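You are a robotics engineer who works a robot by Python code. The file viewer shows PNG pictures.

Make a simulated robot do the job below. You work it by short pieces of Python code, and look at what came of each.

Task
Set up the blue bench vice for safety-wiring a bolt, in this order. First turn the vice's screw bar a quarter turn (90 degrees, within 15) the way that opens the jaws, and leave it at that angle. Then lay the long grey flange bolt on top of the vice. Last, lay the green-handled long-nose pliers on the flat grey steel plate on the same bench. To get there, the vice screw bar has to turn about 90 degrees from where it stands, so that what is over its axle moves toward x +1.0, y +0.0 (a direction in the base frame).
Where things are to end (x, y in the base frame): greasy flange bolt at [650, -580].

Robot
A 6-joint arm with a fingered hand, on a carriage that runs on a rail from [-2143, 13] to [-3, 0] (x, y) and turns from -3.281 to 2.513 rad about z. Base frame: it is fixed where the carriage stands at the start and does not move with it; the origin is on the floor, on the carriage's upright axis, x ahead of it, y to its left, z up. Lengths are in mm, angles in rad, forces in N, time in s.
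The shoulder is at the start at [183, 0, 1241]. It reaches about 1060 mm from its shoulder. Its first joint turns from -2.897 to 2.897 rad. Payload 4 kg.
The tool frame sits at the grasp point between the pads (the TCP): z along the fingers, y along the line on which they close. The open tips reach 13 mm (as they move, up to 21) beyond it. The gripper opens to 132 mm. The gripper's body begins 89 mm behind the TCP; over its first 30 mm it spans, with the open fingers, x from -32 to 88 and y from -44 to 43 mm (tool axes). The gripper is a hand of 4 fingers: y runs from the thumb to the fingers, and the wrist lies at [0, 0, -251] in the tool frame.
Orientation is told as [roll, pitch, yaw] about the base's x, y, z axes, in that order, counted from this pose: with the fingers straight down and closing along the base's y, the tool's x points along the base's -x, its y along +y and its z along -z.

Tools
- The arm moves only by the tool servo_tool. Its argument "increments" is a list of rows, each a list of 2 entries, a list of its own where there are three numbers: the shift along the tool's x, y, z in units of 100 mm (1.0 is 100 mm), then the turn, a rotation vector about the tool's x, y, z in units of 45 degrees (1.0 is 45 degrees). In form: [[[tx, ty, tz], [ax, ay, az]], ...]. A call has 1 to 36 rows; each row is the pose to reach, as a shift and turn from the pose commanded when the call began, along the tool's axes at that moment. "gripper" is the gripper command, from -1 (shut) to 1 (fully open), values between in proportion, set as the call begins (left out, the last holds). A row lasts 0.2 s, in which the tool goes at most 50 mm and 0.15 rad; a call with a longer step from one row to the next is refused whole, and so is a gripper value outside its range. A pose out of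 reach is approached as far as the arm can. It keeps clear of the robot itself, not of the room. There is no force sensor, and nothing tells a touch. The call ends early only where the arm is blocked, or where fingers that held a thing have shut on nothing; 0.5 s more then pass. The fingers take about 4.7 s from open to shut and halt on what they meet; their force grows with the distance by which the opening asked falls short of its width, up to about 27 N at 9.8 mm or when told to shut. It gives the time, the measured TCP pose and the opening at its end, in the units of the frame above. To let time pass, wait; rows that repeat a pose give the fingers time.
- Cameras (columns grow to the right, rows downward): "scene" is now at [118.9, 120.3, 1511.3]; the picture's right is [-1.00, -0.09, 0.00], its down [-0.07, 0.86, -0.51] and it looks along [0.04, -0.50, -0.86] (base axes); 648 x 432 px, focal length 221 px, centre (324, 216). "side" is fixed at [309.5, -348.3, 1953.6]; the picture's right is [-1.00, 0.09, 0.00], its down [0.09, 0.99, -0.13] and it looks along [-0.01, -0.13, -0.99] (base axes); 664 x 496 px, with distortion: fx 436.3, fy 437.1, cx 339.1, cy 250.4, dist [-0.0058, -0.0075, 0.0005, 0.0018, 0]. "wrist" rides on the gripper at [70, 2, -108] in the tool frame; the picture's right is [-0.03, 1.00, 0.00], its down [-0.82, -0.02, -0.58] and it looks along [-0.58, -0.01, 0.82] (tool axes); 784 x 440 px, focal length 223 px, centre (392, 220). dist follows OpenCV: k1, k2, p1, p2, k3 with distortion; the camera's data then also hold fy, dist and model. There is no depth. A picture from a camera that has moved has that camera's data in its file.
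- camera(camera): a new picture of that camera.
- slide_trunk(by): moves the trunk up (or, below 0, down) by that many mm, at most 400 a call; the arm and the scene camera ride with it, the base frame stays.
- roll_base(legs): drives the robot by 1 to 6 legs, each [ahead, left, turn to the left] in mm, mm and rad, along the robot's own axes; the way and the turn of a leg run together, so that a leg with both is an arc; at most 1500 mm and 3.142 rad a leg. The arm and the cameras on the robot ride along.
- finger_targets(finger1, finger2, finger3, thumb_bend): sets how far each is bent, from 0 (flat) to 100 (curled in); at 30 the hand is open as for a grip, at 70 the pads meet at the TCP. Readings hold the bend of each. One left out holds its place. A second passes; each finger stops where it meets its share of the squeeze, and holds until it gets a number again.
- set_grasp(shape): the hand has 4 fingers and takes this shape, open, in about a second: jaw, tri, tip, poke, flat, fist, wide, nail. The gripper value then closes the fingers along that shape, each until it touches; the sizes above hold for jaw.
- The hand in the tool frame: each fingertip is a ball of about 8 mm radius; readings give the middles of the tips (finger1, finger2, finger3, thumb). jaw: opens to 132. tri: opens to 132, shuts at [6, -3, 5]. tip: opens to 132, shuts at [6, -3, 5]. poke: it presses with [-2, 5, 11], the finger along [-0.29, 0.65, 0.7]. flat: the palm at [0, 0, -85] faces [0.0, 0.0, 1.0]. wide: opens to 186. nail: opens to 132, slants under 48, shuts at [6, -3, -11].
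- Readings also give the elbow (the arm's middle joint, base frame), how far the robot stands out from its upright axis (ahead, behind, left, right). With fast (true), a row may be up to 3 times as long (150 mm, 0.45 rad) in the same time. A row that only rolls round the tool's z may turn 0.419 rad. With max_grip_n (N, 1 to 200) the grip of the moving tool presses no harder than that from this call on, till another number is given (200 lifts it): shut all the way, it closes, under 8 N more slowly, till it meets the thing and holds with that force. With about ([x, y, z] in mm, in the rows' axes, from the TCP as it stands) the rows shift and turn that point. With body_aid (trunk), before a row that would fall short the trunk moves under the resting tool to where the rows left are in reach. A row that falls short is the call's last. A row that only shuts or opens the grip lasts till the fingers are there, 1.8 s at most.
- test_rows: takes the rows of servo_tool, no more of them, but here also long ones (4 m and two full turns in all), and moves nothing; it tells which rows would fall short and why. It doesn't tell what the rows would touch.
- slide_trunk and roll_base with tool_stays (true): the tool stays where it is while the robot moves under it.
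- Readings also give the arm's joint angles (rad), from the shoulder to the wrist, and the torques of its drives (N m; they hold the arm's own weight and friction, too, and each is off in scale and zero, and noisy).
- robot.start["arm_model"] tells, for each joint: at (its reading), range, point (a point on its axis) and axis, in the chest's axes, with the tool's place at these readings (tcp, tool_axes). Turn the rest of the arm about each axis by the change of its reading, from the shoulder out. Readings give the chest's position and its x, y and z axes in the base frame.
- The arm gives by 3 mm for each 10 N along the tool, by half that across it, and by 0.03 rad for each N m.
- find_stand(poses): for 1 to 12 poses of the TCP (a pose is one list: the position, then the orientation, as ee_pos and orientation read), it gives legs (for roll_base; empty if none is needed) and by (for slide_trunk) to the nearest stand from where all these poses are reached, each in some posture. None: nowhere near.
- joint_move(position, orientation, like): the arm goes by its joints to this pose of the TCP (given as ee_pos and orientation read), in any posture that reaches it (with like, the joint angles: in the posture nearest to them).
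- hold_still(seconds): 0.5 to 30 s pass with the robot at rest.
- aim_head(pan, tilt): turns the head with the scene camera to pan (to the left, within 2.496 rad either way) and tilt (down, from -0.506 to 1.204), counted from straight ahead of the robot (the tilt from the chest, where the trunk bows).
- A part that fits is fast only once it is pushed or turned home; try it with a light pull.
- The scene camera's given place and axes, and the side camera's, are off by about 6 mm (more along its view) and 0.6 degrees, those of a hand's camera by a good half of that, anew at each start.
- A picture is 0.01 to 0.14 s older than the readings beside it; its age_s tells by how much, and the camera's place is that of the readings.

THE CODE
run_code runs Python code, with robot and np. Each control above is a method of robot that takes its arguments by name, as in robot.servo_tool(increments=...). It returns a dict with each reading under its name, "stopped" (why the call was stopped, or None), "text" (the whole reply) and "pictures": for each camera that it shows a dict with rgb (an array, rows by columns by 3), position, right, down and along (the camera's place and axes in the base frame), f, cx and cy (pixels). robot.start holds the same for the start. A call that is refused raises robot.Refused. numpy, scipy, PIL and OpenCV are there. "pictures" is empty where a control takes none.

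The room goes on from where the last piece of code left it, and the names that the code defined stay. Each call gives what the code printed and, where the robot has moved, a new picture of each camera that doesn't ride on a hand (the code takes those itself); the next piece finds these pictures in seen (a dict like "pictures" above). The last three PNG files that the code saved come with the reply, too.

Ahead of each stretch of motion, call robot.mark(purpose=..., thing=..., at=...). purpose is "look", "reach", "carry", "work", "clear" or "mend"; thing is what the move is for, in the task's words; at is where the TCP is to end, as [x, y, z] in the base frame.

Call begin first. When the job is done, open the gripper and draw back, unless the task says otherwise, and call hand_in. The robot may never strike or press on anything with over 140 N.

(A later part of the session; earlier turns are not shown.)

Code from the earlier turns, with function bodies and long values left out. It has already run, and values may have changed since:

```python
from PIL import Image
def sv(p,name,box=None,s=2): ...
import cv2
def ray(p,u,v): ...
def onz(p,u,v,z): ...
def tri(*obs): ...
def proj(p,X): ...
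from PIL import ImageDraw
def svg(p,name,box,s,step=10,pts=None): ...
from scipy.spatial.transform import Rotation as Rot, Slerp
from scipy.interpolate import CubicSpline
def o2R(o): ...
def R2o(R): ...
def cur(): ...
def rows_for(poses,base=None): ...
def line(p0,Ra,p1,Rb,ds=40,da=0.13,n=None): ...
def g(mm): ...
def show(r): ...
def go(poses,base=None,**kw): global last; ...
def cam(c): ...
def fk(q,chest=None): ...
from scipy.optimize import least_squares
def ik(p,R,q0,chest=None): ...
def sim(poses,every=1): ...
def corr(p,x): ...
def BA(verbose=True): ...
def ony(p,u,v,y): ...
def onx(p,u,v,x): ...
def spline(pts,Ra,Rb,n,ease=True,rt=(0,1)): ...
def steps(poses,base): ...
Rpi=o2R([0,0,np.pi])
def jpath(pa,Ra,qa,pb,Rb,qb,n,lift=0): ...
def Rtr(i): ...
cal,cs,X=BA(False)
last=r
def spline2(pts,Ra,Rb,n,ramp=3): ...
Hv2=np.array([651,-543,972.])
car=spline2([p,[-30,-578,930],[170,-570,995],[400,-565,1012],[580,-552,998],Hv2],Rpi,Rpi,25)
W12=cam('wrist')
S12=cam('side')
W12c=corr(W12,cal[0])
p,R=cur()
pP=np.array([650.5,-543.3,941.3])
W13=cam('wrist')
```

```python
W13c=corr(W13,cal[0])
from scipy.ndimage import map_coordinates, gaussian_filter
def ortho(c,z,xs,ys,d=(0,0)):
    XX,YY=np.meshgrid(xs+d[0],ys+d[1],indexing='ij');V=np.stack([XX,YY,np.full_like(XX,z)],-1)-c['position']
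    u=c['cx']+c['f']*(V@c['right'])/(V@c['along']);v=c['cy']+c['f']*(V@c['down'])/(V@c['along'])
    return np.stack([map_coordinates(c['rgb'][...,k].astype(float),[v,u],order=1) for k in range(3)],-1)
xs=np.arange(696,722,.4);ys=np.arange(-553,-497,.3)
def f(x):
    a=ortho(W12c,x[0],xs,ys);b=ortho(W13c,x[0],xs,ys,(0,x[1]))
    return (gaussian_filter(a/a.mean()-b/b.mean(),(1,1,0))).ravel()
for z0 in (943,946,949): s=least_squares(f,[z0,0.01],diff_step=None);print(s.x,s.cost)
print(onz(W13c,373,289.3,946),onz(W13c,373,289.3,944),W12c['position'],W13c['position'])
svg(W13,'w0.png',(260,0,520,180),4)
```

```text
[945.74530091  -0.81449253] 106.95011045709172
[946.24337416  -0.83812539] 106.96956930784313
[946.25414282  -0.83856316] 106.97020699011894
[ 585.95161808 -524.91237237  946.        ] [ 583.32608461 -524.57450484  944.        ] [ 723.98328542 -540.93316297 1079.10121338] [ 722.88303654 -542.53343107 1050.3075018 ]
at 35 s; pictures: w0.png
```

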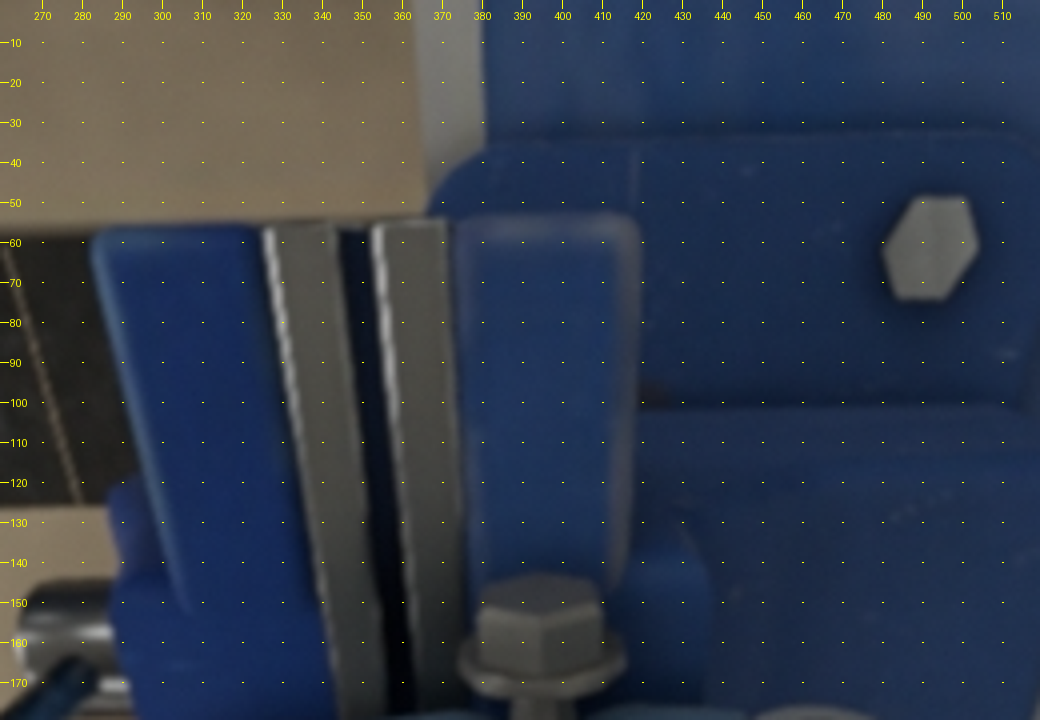

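```python
r=robot.servo_tool(increments=[[[0,0,.016],[0,0,0]]]);last=r;show(r)
W14=cam('wrist');svg(W14,'w0.png',(290,60,510,320),4)
robot.mark(purpose='clear',thing='long grey flange bolt',at=[650,-543,985])
r=robot.servo_tool(increments=[[[0,0,0],[0,0,0]]],gripper=g(15));last=r;show(r)
W15=cam('wrist');svg(W15,'w1.png',(290,60,510,320),4)
import time;time.sleep(1)
W16=cam('wrist');svg(W16,'w2.png',(290,60,510,320),4)
```

```text
stopped None
  time 35.3
  ee_pos [649.8, -543.7, 941.9]
  orientation [-0.002, 0.001, -3.141]
  finger_gap 5.9
  bend [74.0, 74.0, 74.0, 58.0]
  fingertips [[17.3, 9.5, -12.0], [-18.2, 8.7, -11.3], [-17.9, -9.9, -12.0], [18.3, -11.2, -11.6]]
  joint angles [0.86, 1.105, 0.0, 1.14, 0.002, 0.897, 0.707]
  joint torques [0.96, -30.87, 0.31, -8.59, 0.15, -0.11, -0.05]
  elbow [441.6, -301.4, 1394.6]
  chest position [182.3, 0.7, 1240.2]
  stopped None
  time 36.9
  ee_pos [650.0, -543.8, 941.5]
  orientation [-0.002, 0.001, -3.141]
  finger_gap 15.7
  bend [72.0, 72.0, 71.0, 55.0]
  fingertips [[17.9, 13.7, -11.8], [-17.8, 14.8, -11.6], [-17.9, -15.3, -11.8], [18.3, -14.9, -12.0]]
  joint angles [0.86, 1.105, 0.0, 1.14, 0.002, 0.895, 0.707]
  joint torques [1.36, -30.6, 0.23, -8.58, 0.13, 0.01, -0.02]
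  elbow [443.1, -298.0, 1396.3]
  chest position [182.3, 0.7, 1240.2]
at 37 s; pictures: scene, side, w0.png, w1.png, w2.png
```

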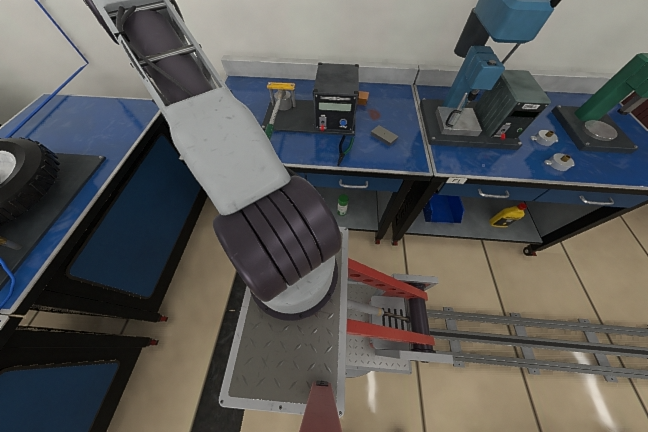

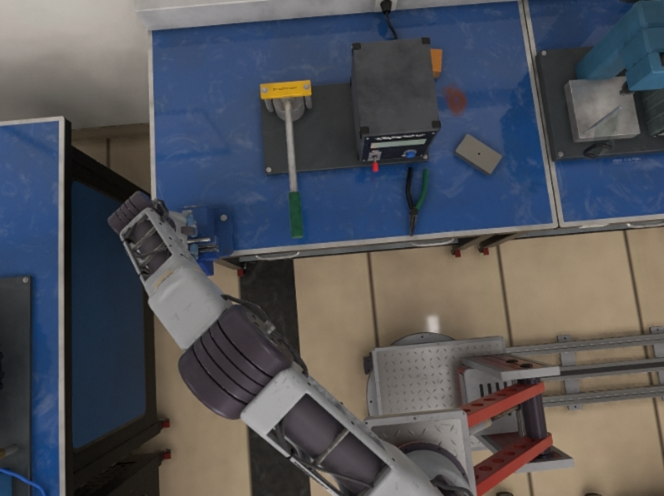

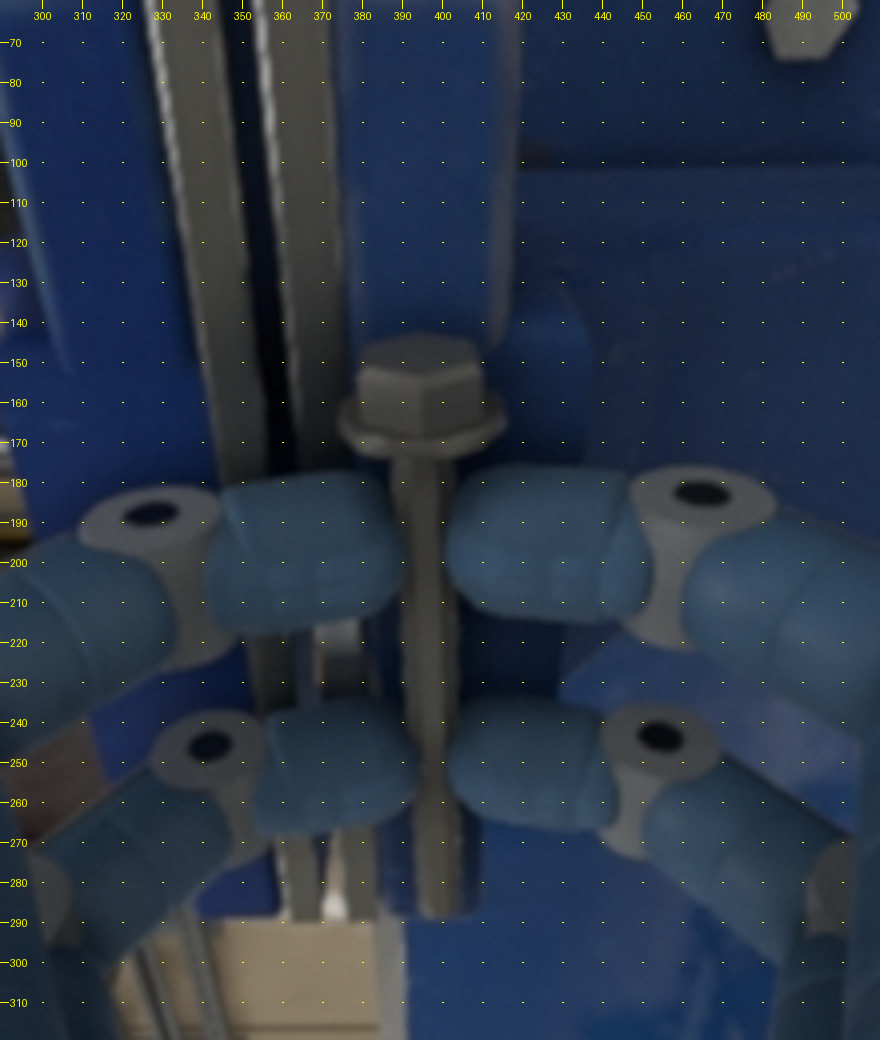

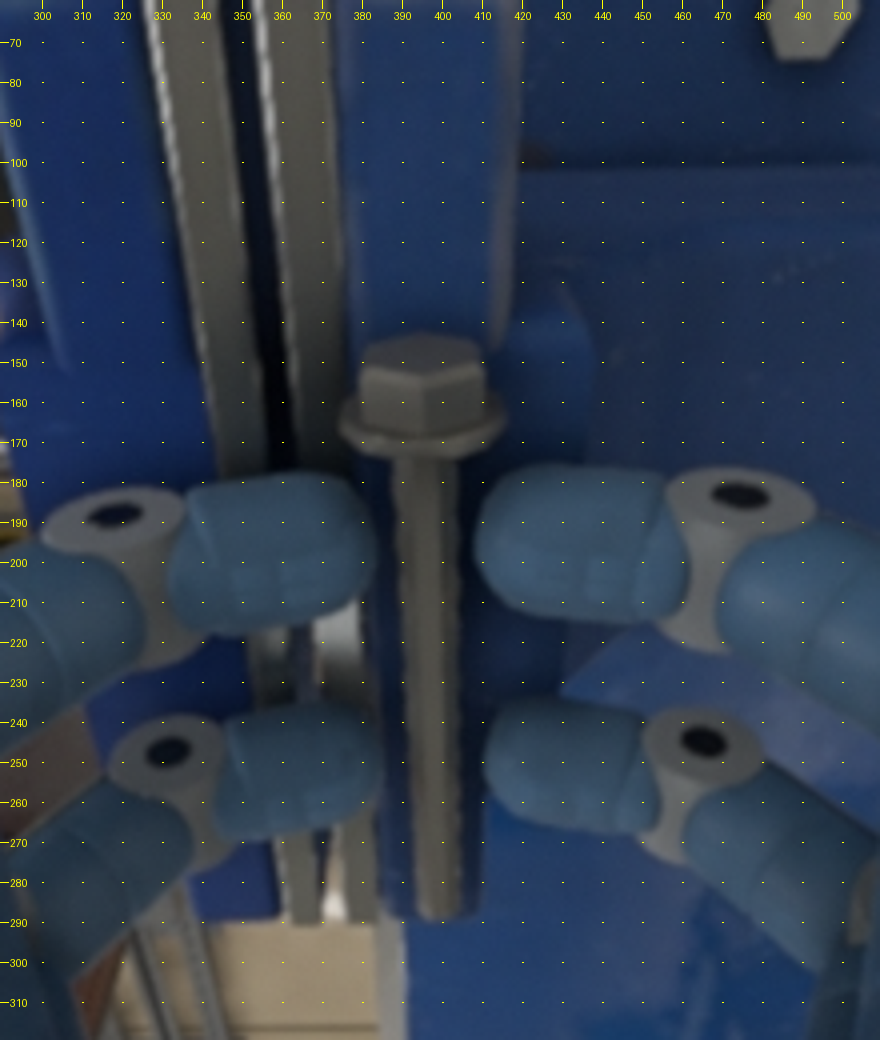

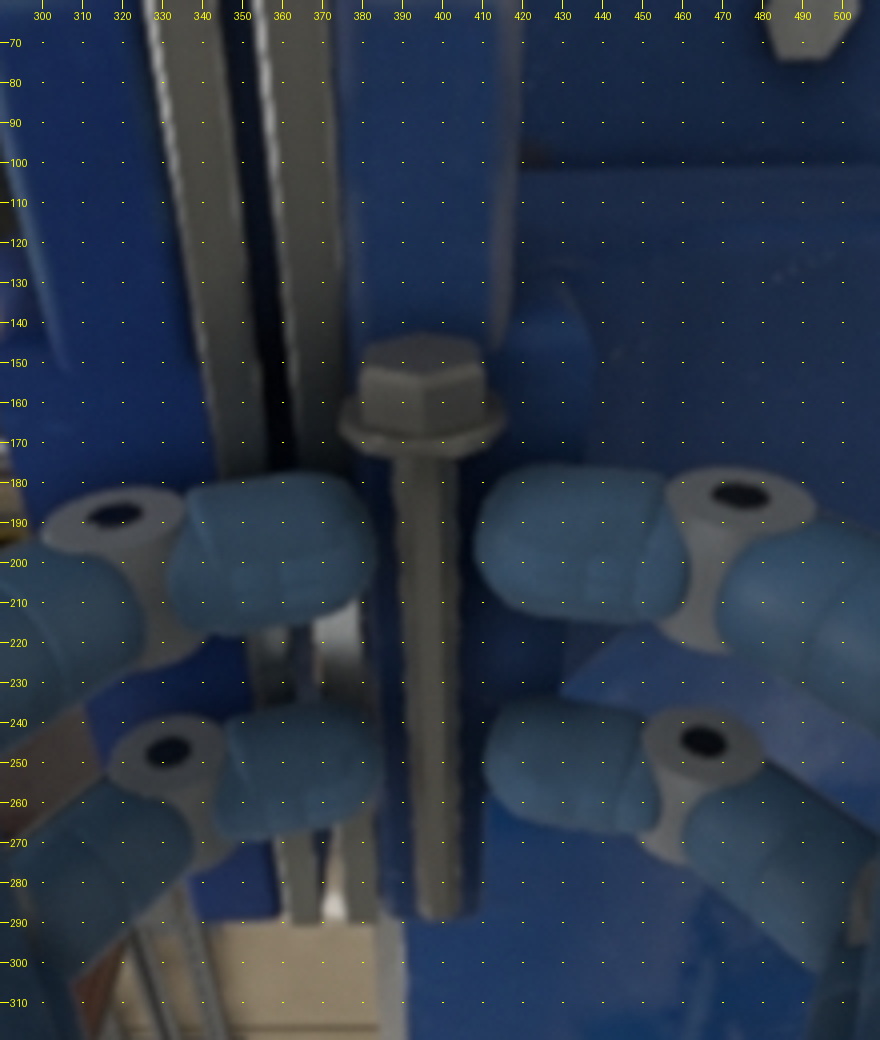

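```python
Sc=cs['S']
pts={'tip':(410.8,235.5),'piv':(413.3,211.2),'bend':(410.3,166.5),'gend':(425.3,168.5)}
Q={k:onz(Sc,*v,826) for k,v in pts.items()};print(Q)
print(onz(cs['W7'],375.5,148.3,826),onz(cs['W7'],431,160,830),onz(cs['W7'],537,162,826))
ax=(Q['bend']+Q['gend'])/2-Q['tip'];ax/=np.linalg.norm(ax);print(ax,np.degrees(np.arctan2(-ax[1],-ax[0])))
pc=[onz(Sc,*uv,839.5) for uv in [(454.7,150.7),(467.3,132.8),(502,155.7),(489.5,174)]];print(np.round(pc,1),np.mean(pc,0))
d=pc[3]-pc[0]+pc[2]-pc[1];print(np.degrees(np.arctan2(d[1],d[0])),np.linalg.norm(d)/2)
def orthoA(c,o,a,z,name,L=(-80,140),Wd=(-50,50),s=6):
    a=np.array([a[0],a[1],0.]);b=np.array([-a[1],a[0],0])
    U,Vv=np.meshgrid(np.arange(L[0],L[1],1/s),np.arange(Wd[0],Wd[1],1/s))
    Pp=np.array([o[0],o[1],z])+U[...,None]*a+Vv[...,None]*b;V=Pp-c['position']
    cc=np.stack([V@c['right'],V@c['down'],V@c['along']],-1)
    if 'dist' in c:
        K=np.array([[c['f'],0,c['cx']],[0,c['fy'],c['cy']],[0,0,1]])
        uv=cv2.projectPoints(cc.reshape(-1,1,3),np.zeros(3),np.zeros(3),K,np.array(c['dist']))[0].reshape(*U.shape,2)
    else: uv=cc[...,:2]/cc[...,2:]*c['f']+[c['cx'],c['cy']]
    im=cv2.remap(c['rgb'],uv[...,0].astype('f4'),uv[...,1].astype('f4'),cv2.INTER_CUBIC)
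    im=Image.fromarray(np.clip(im*1.8,0,255).astype('u1'));dd=ImageDraw.Draw(im)
    for u in range(L[0],L[1],10):
        dd.text(((u-L[0])*s,0),str(u),fill='yellow')
        for v in range(Wd[0],Wd[1],10):
            x,y=(u-L[0])*s,(v-Wd[0])*s;dd.ellipse([x-1,y-1,x+1,y+1],fill='red' if v==0 else 'yellow')
    im.save(name)
orthoA(Sc,Q['piv'],ax,826,'o1.png');orthoA(cs['W7'],Q['piv'],ax,826,'o2.png')
```

```text
{'tip': array([ 102.86452473, -525.61452433,  826.        ]), 'piv': array([  88.9424846 , -589.74073615,  826.        ]), 'bend': array([  83.06897138, -712.24506101,  826.        ]), 'gend': array([  43.6357668 , -703.07357185,  826.        ])}
[ 102.13579091 -525.65745558  826.        ] [  88.42750048 -588.89771391  830.        ] [  81.53738352 -713.69212542  826.        ]
[-0.21210773 -0.97724629  0.        ] 77.75410076170331
[[ -37.  -740.6  839.5]
 [ -77.  -787.2  839.5]
 [-160.6 -715.5  839.5]
 [-120.5 -668.6  839.5]] [ -98.7839969  -727.96824786  839.5       ]
139.30375805167148 110.22958158417542
at 37 s; pictures: o1.png, o2.png
```

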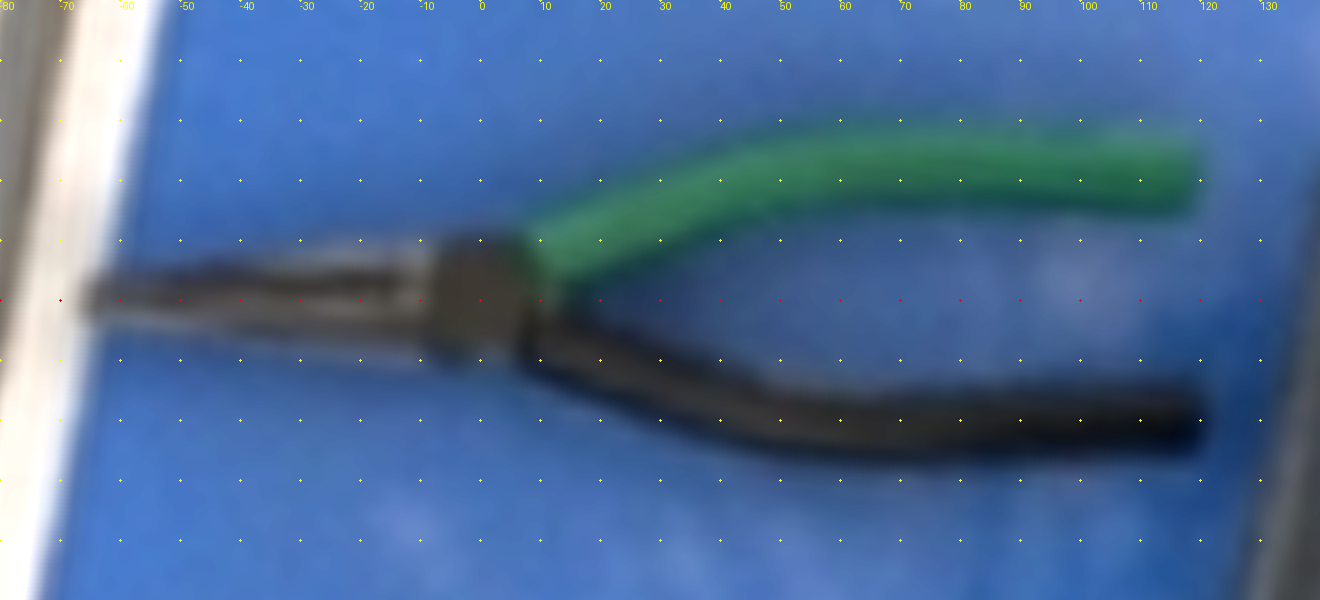

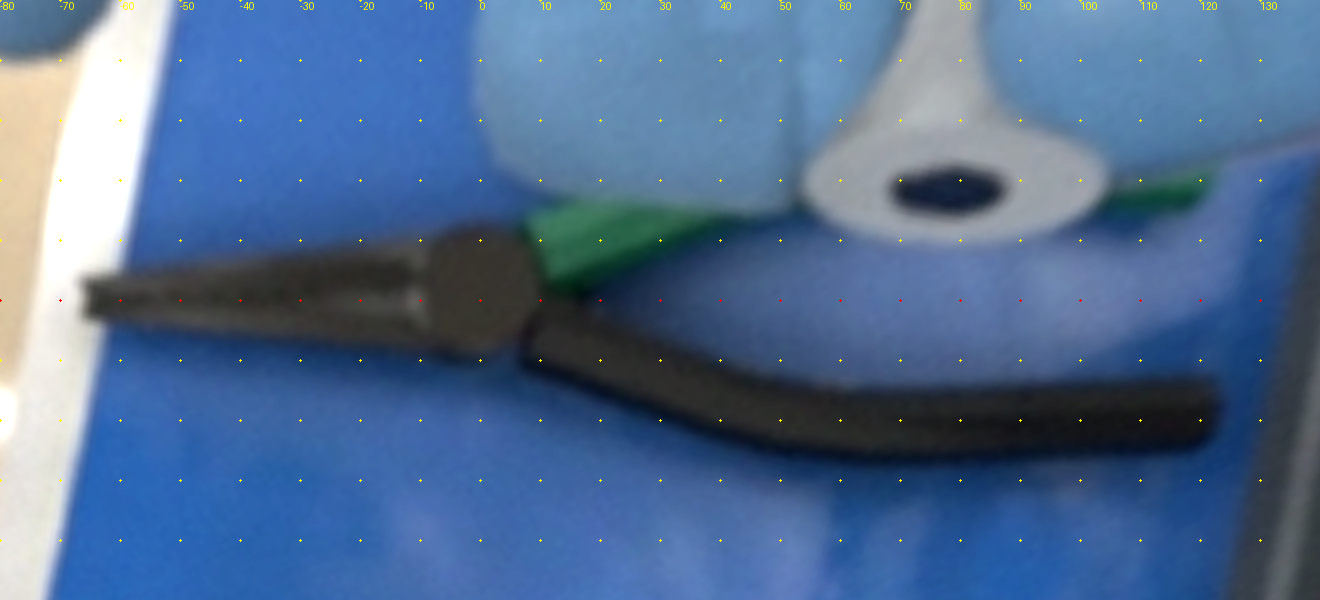

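```python
robot.mark(purpose='clear',thing='long grey flange bolt',at=[650,-543,1000])
r=robot.servo_tool(increments=[[[0,0,-h/100],[0,0,0]] for h in (10,30,60)],gripper=g(30));last=r
W17=cam('wrist');svg(W17,'w0.png',(290,40,510,300),4)
pG=np.array([*(Q['piv']+65*ax)[:2],832.5]);RG=o2R([0,0,np.radians(77.75-180)])
robot.mark(purpose='reach',thing='green-handled long-nose pliers',at=pG.round().tolist())
r=robot.set_grasp(shape='jaw');last=r
p,R=cur()
tr=spline2([p,[520,-555,1018],[380,-572,1018],[190,-612,970],pG+[0,0,45]],Rpi,RG,17,ramp=2)
print(steps(tr,(p,Rpi)))
r=go(tr,base=(p,Rpi),gripper=g(74),max_grip_n=20)
W18=cam('wrist');L18=dict(last);sv(W18,'w1.png')
orthoA(corr(W18,cal[0]),Q['piv'],ax,826,'o2.png')
```

```text
[np.float64(42.41770497566794), 0.0904662328950396]
  stopped None
  time 42.9
  ee_pos [78.3, -656.7, 878.3]
  orientation [-0.002, 0.003, -1.785]
  finger_gap 74.0
  bend [48.0, 48.0, 48.0, 48.0]
  fingertips [[18.3, 43.4, 5.2], [-18.1, 44.3, 4.9], [-18.0, -44.5, 5.0], [19.5, -45.2, 5.9]]
  joint angles [1.728, 1.107, 0.0, 1.351, -0.002, 0.689, -1.513]
  joint torques [1.19, -30.35, 0.07, -7.42, 0.03, -0.05, 0.1]
  elbow [116.2, -390.2, 1396.1]
  chest position [182.3, 0.7, 1240.2]
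at 43 s; pictures: scene, side, w0.png, w1.png, o2.png
```

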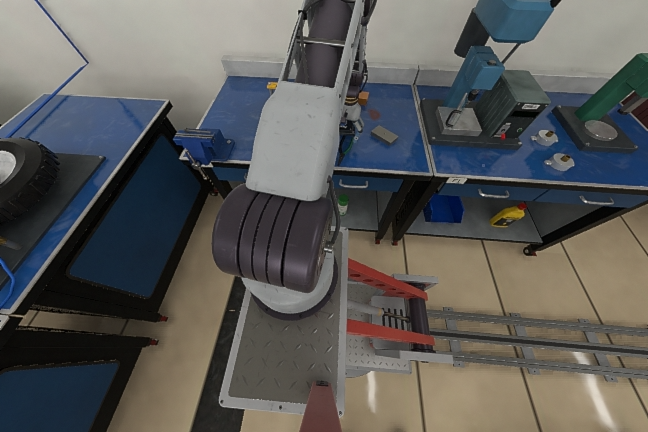

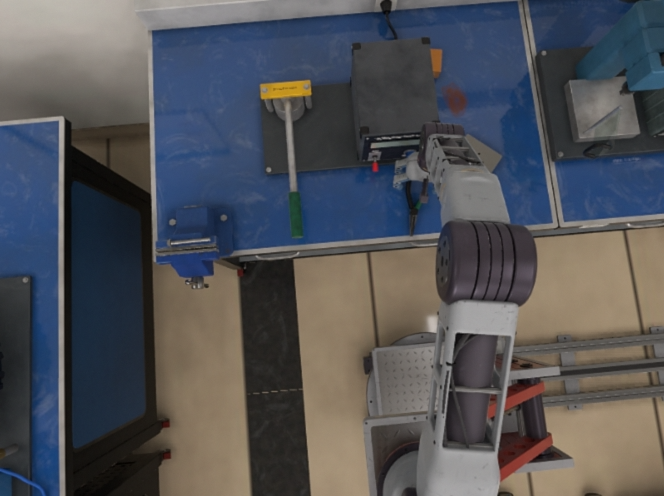

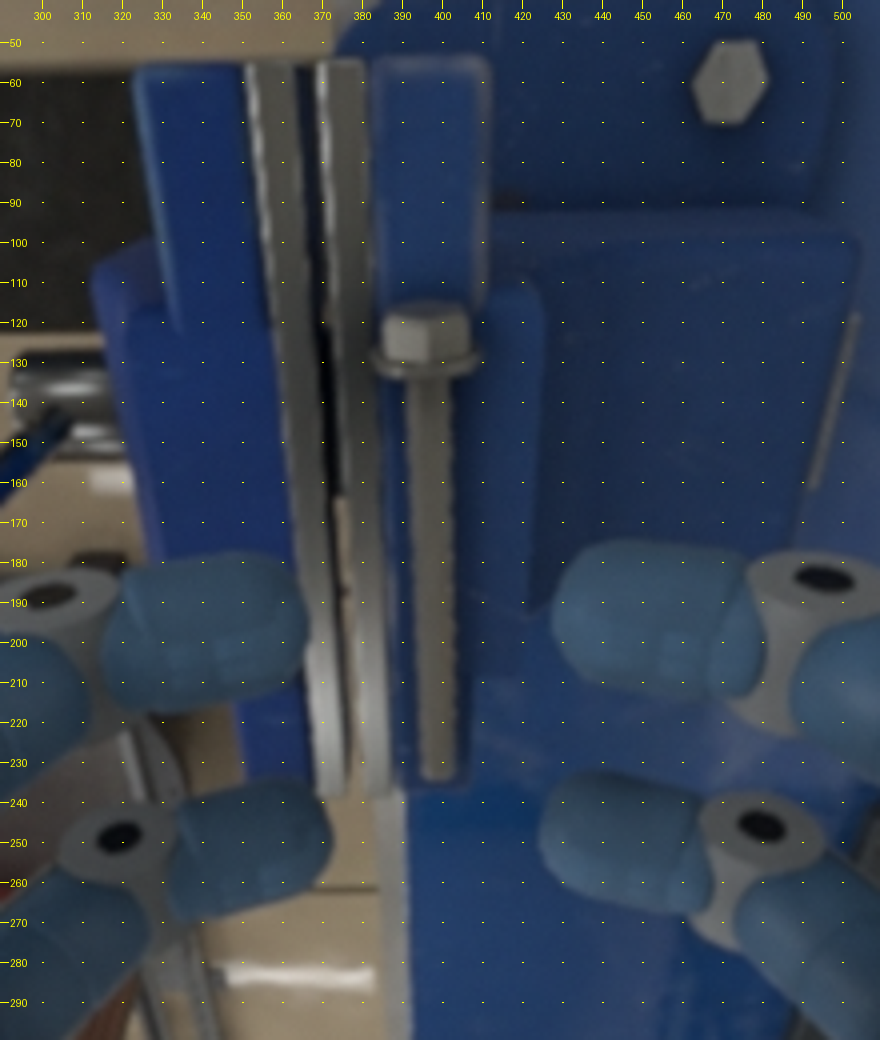

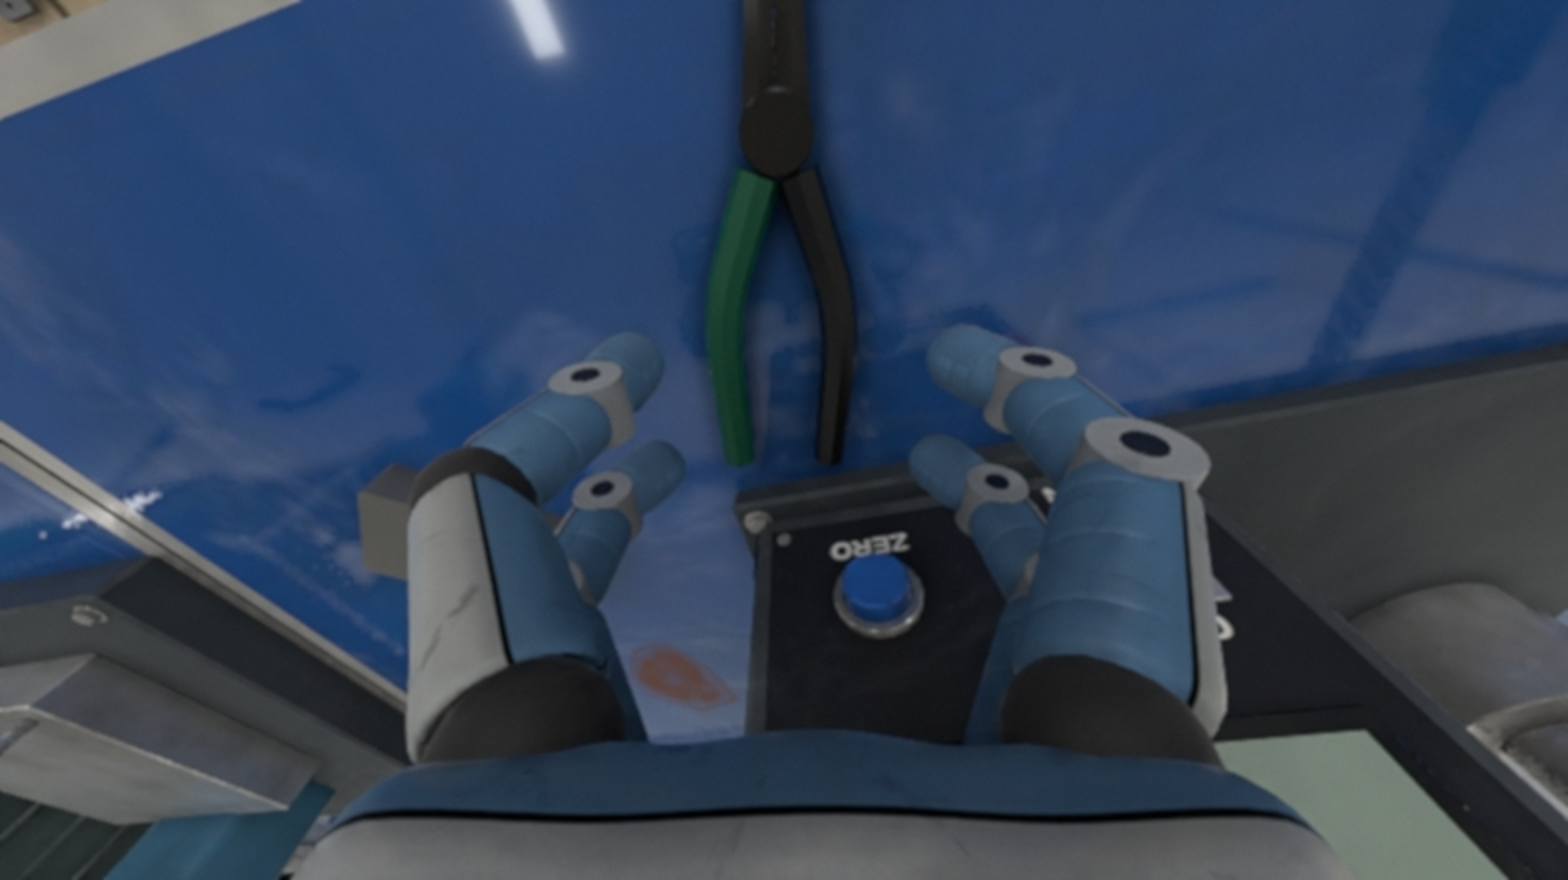

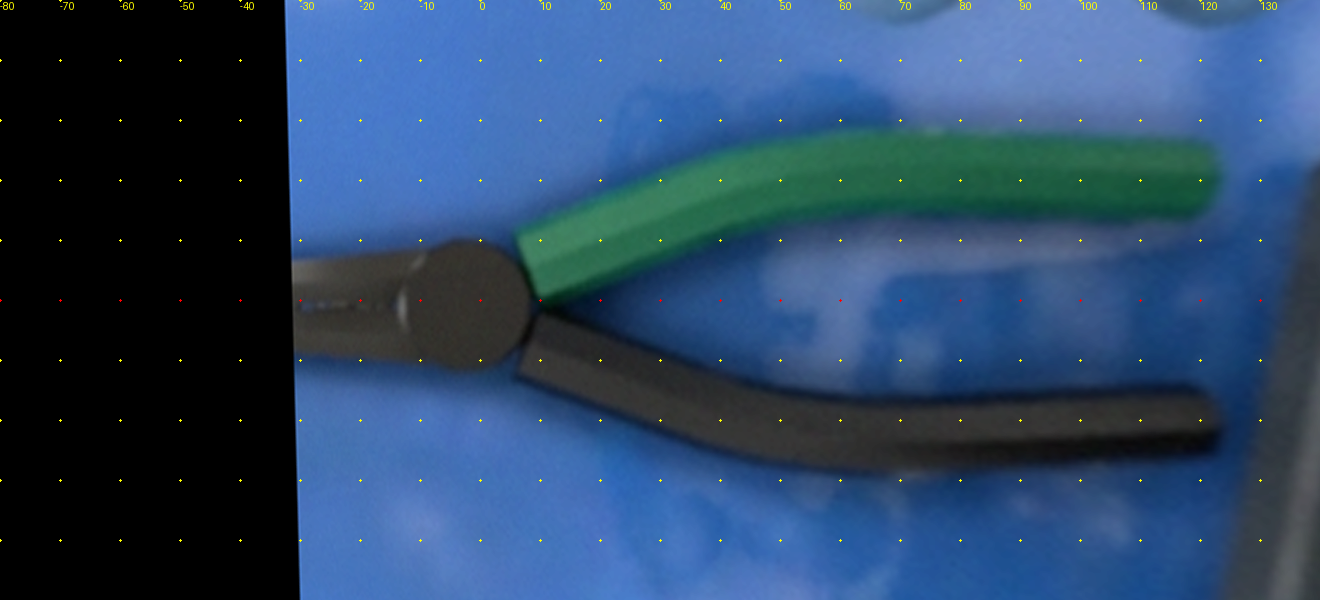

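```python
pG=np.array([*(Q['piv']+63*ax)[:2],833.2])
p,R=cur()
r=go([(pG+[0,0,h],RG) for h in (24,8,0)],base=(p,RG))
W19=cam('wrist');svg(W19,'w0.png',(260,0,540,320),3)
r=robot.servo_tool(increments=[[[0,0,0],[0,0,0]]],gripper=-1,max_grip_n=20);last=r;show(r);L20=dict(last)
W20=cam('wrist');svg(W20,'w1.png',(260,0,540,320),3)
if r['finger_gap']>40:
    robot.mark(purpose='carry',thing='green-handled long-nose pliers',at=[-74,-749,853])
    r=robot.servo_tool(increments=[[[0,0,-h/100],[0,0,0]] for h in (8,16,28)]);last=r;show(r)
    W21=cam('wrist');svg(W21,'w2.png',(260,0,540,320),3)
```

```text
stopped None
  time 44.0
  ee_pos [73.8, -650.4, 834.0]
  orientation [-0.002, 0.003, -1.787]
  finger_gap 74.0
  bend [48.0, 48.0, 48.0, 48.0]
  fingertips [[18.8, 44.8, 5.7], [-18.5, 44.8, 4.9], [-17.3, -44.0, 5.5], [19.5, -45.2, 5.9]]
  joint angles [1.737, 1.18, 0.0, 1.332, -0.002, 0.634, -1.52]
  joint torques [1.94, -28.77, 0.16, -5.8, -0.04, -0.36, 0.04]
  elbow [117.5, -401.5, 1365.0]
  chest position [182.2, 0.8, 1240.3]
  stopped None
  time 45.8
  ee_pos [73.6, -650.4, 833.9]
  orientation [-0.002, 0.001, -1.785]
  finger_gap 50.0
  bend [54.0, 54.0, 56.0, 55.0]
  fingertips [[18.4, 33.9, 5.0], [-18.0, 34.4, 4.2], [-18.5, -32.3, 5.0], [18.7, -31.6, 5.3]]
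  joint angles [1.737, 1.18, 0.0, 1.332, -0.002, 0.634, -1.52]
  joint torques [1.0, -28.47, 0.34, -6.36, 0.05, -0.06, 0.06]
  elbow [117.5, -401.5, 1365.0]
  chest position [182.3, 0.8, 1240.3]
  stopped None
  time 46.8
  ee_pos [73.6, -651.3, 861.8]
  orientation [-0.002, 0.001, -1.787]
  finger_gap 49.6
  bend [54.0, 54.0, 56.0, 55.0]
  fingertips [[18.4, 33.9, 5.0], [-18.0, 34.4, 4.2], [-18.5, -32.3, 5.0], [18.7, -31.6, 5.3]]
  joint angles [1.737, 1.126, 0.0, 1.365, -0.003, 0.654, -1.518]
  joint torques [1.44, -30.97, 0.45, -7.8, 0.19, 0.05, 0.01]
  elbow [114.3, -394.8, 1388.9]
  chest position [182.3, 0.7, 1240.2]
at 47 s; pictures: scene, side, w0.png, w1.png, w2.png
```

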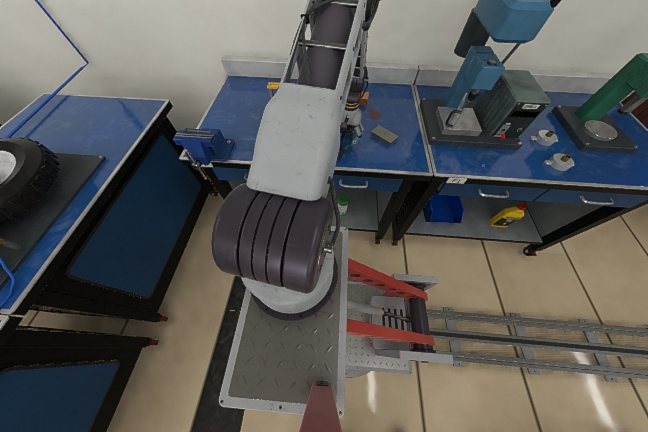

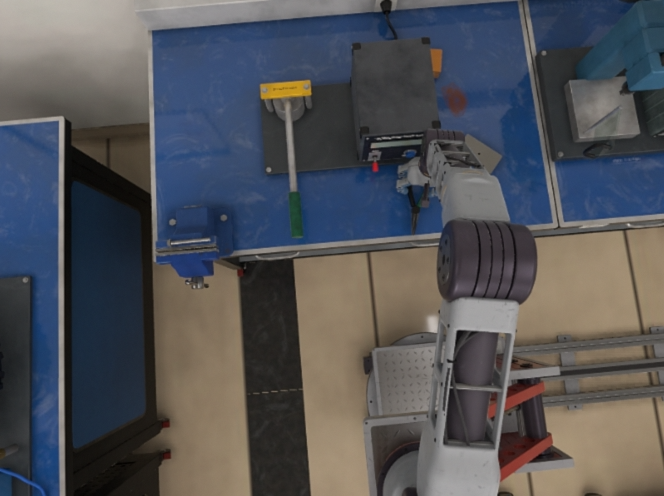

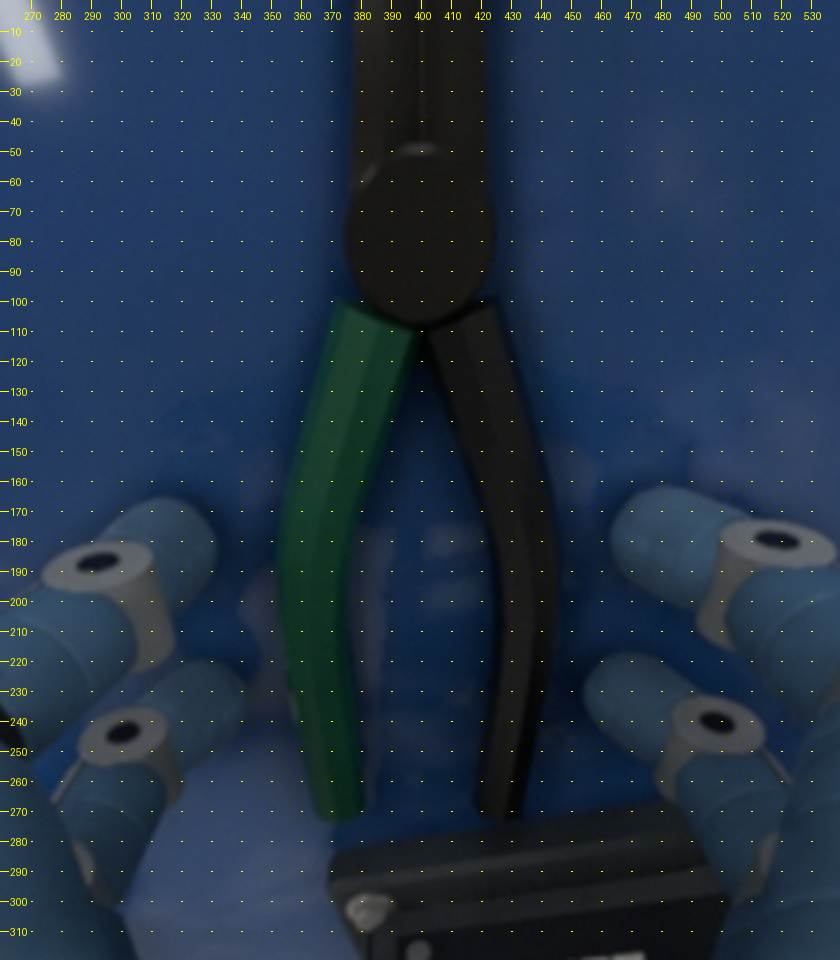

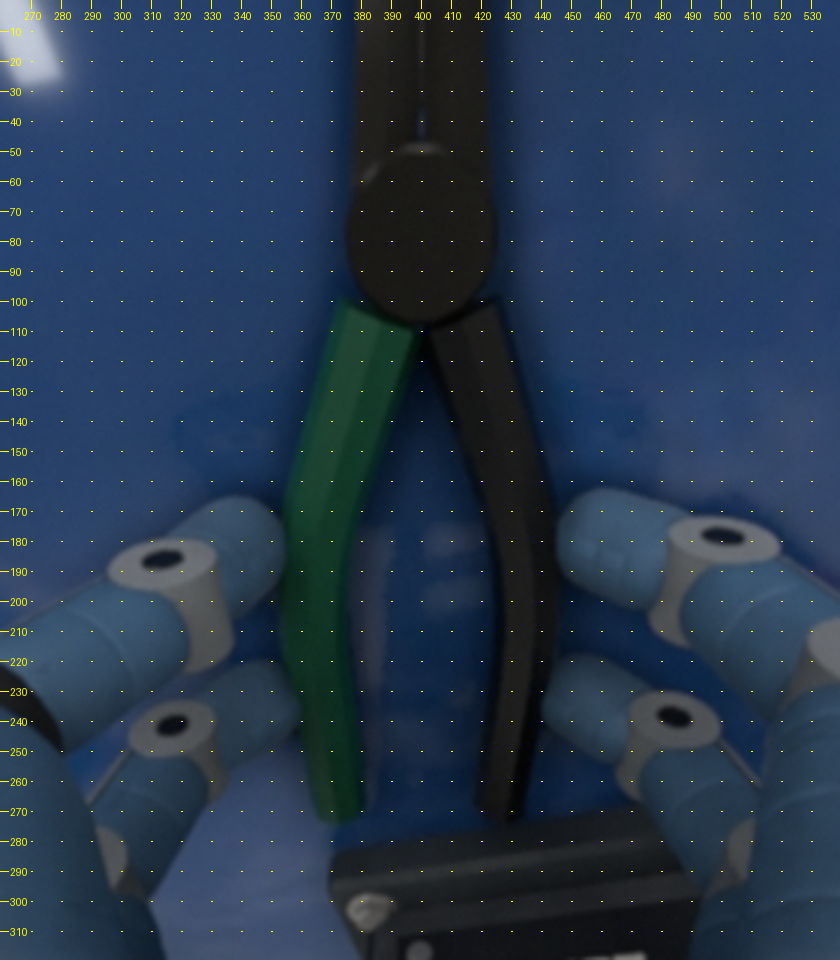

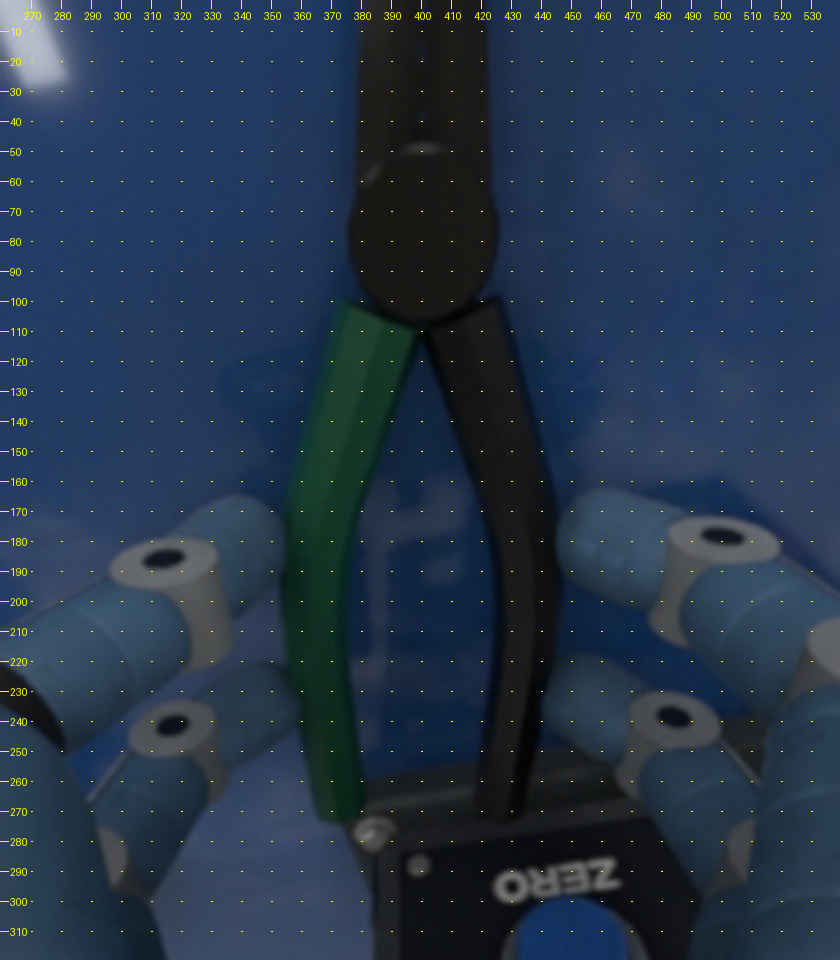

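```python
pl=np.array([-99,-727.8]);a2=np.array([np.cos(np.radians(139.3)),np.sin(np.radians(139.3))])
pF=np.array([*(pl-32*a2),853.]);RF=o2R([0,0,np.radians(139.3-180)])
p,R=cur()
tr=spline2([p,[10,-648,880],[-52,-690,884],pF+[0,0,16]],RG,RF,11,ramp=1)
print(steps(tr,(p,RG)))
cl=[]
for P_,R_ in tr:
    ds=[]
    for t in ([-60,27,5],[-60,-27,5],[-35,65,-40],[-35,-65,-40]):
        q=P_+R_@t;ds.append(np.hypot(max(35-q[0],0),max(q[1]+722,0)))
    cl.append(round(min(ds)))
print(cl)
tt=robot.test_rows(increments=rows_for(tr,(p,RG)))['text'];print(tt)
if min(cl)>=6 and 'every row' in tt:
    r=go(tr,base=(p,RG))
    W22=cam('wrist');sv(W22,'w1.png')
    orthoA(corr(W22,cal[0]),pl,-a2,839.5,'o2.png',L=(-100,120))
```

```text
[np.float64(21.341470119800587), 0.10742501546025118]
[9, 14, 17, 18, 16, 21, 31, 35, 34, 37, 41]
every row is in reach
fingertips at the last pose, as now bent (base frame): [[-66.0, -711.0, 863.0], [-38.0, -734.0, 863.0], [-81.0, -784.0, 863.0], [-109.0, -760.0, 863.0]]
  stopped None
  time 49.5
  ee_pos [-73.5, -748.1, 868.3]
  orientation [-0.003, 0.003, -0.707]
  finger_gap 49.6
  bend [54.0, 54.0, 56.0, 55.0]
  fingertips [[18.4, 33.9, 5.0], [-18.0, 34.4, 4.2], [-18.5, -32.3, 5.0], [18.7, -31.6, 5.3]]
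  joint angles [1.901, 1.531, 0.0, 0.41, -0.003, 1.201, -2.763]
  joint torques [0.38, -35.25, -0.2, -10.4, 0.1, -0.03, 0.15]
  elbow [47.6, -401.0, 1220.1]
  chest position [182.2, 0.6, 1240.3]
at 50 s; pictures: scene, side, w1.png, o2.png
```

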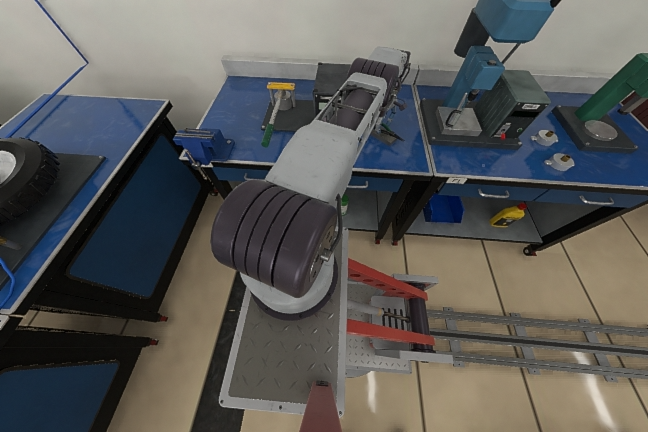

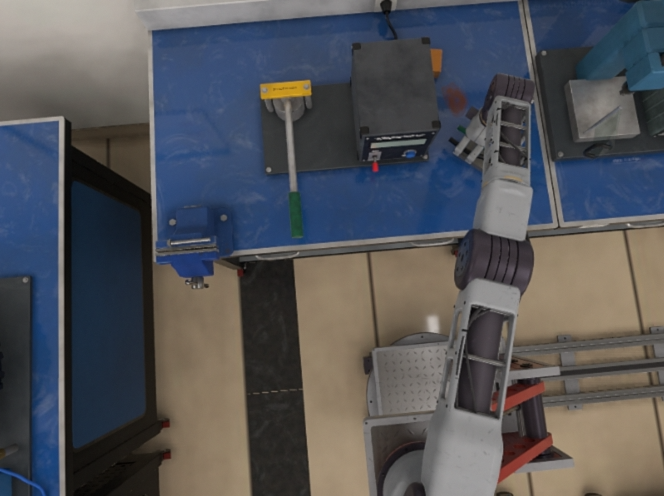

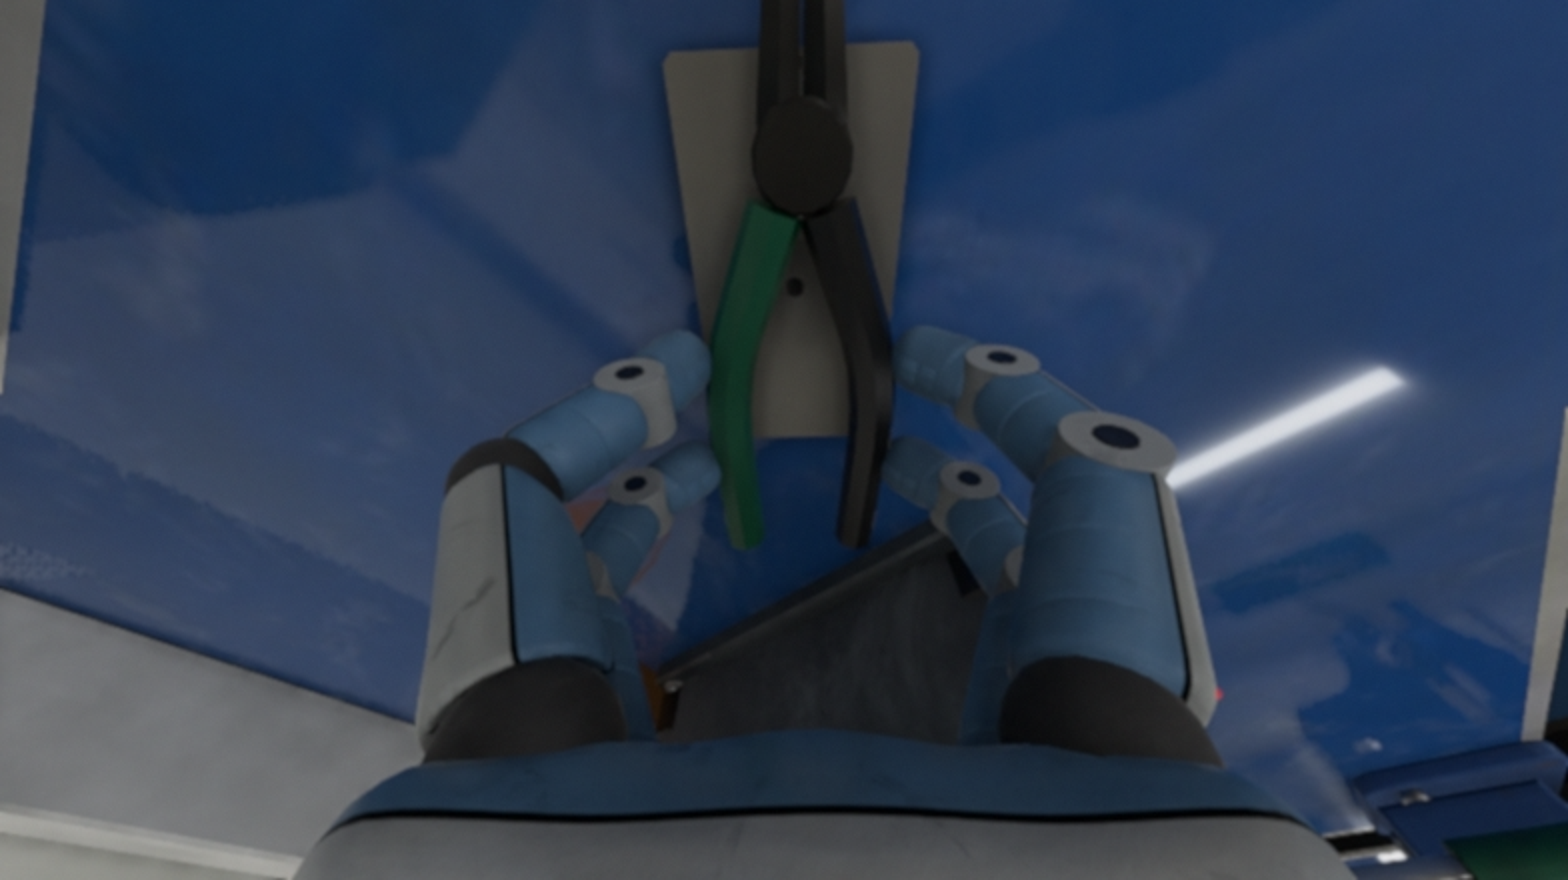

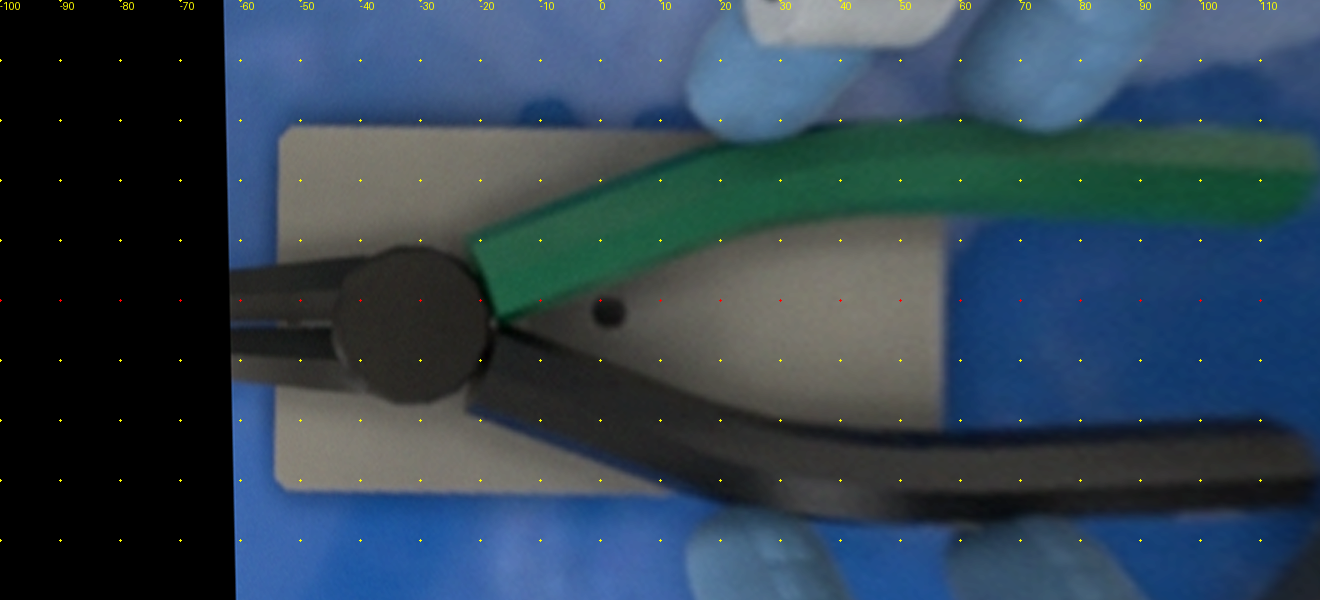

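```python
r=robot.servo_tool(increments=[[[0,-.012,h/100],[0,0,0]] for h in (8,13,15.8)]);last=r;show(r)
W23=cam('wrist');svg(W23,'w0.png',(260,0,540,320),3)
robot.mark(purpose='clear',thing='green-handled long-nose pliers',at=[-40,-560,1020])
r=robot.servo_tool(increments=[[[0,0,0],[0,0,0]]],gripper=g(76));last=r;show(r)
W24=cam('wrist');svg(W24,'w1.png',(260,0,540,320),3)
```

```text
stopped None
  time 50.6
  ee_pos [-74.7, -748.7, 854.7]
  orientation [-0.002, 0.004, -0.708]
  finger_gap 49.6
  bend [54.0, 54.0, 56.0, 55.0]
  fingertips [[18.4, 33.9, 5.0], [-18.0, 34.4, 4.2], [-18.5, -32.3, 5.0], [18.7, -31.6, 5.3]]
  joint angles [1.901, 1.639, 0.0, 0.216, -0.003, 1.286, -2.761]
  joint torques [1.27, -32.95, 0.56, -9.11, 0.14, 0.01, 0.04]
  elbow [44.9, -397.2, 1173.9]
  chest position [181.9, 0.7, 1240.6]
  stopped None
  time 52.0
  ee_pos [-74.3, -749.1, 852.2]
  orientation [-0.002, 0.004, -0.708]
  finger_gap 75.6
  bend [47.0, 47.0, 47.0, 47.0]
  fingertips [[18.3, 46.0, 4.8], [-17.7, 45.5, 5.0], [-17.8, -45.6, 4.7], [18.1, -46.2, 4.8]]
  joint angles [1.901, 1.639, 0.0, 0.222, -0.005, 1.279, -2.761]
  joint torques [2.0, -33.59, 0.2, -9.28, 0.01, -0.16, 0.08]
  elbow [44.9, -397.2, 1173.9]
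  chest position [182.0, 0.7, 1240.6]
at 52 s; pictures: scene, side, w0.png, w1.png
```

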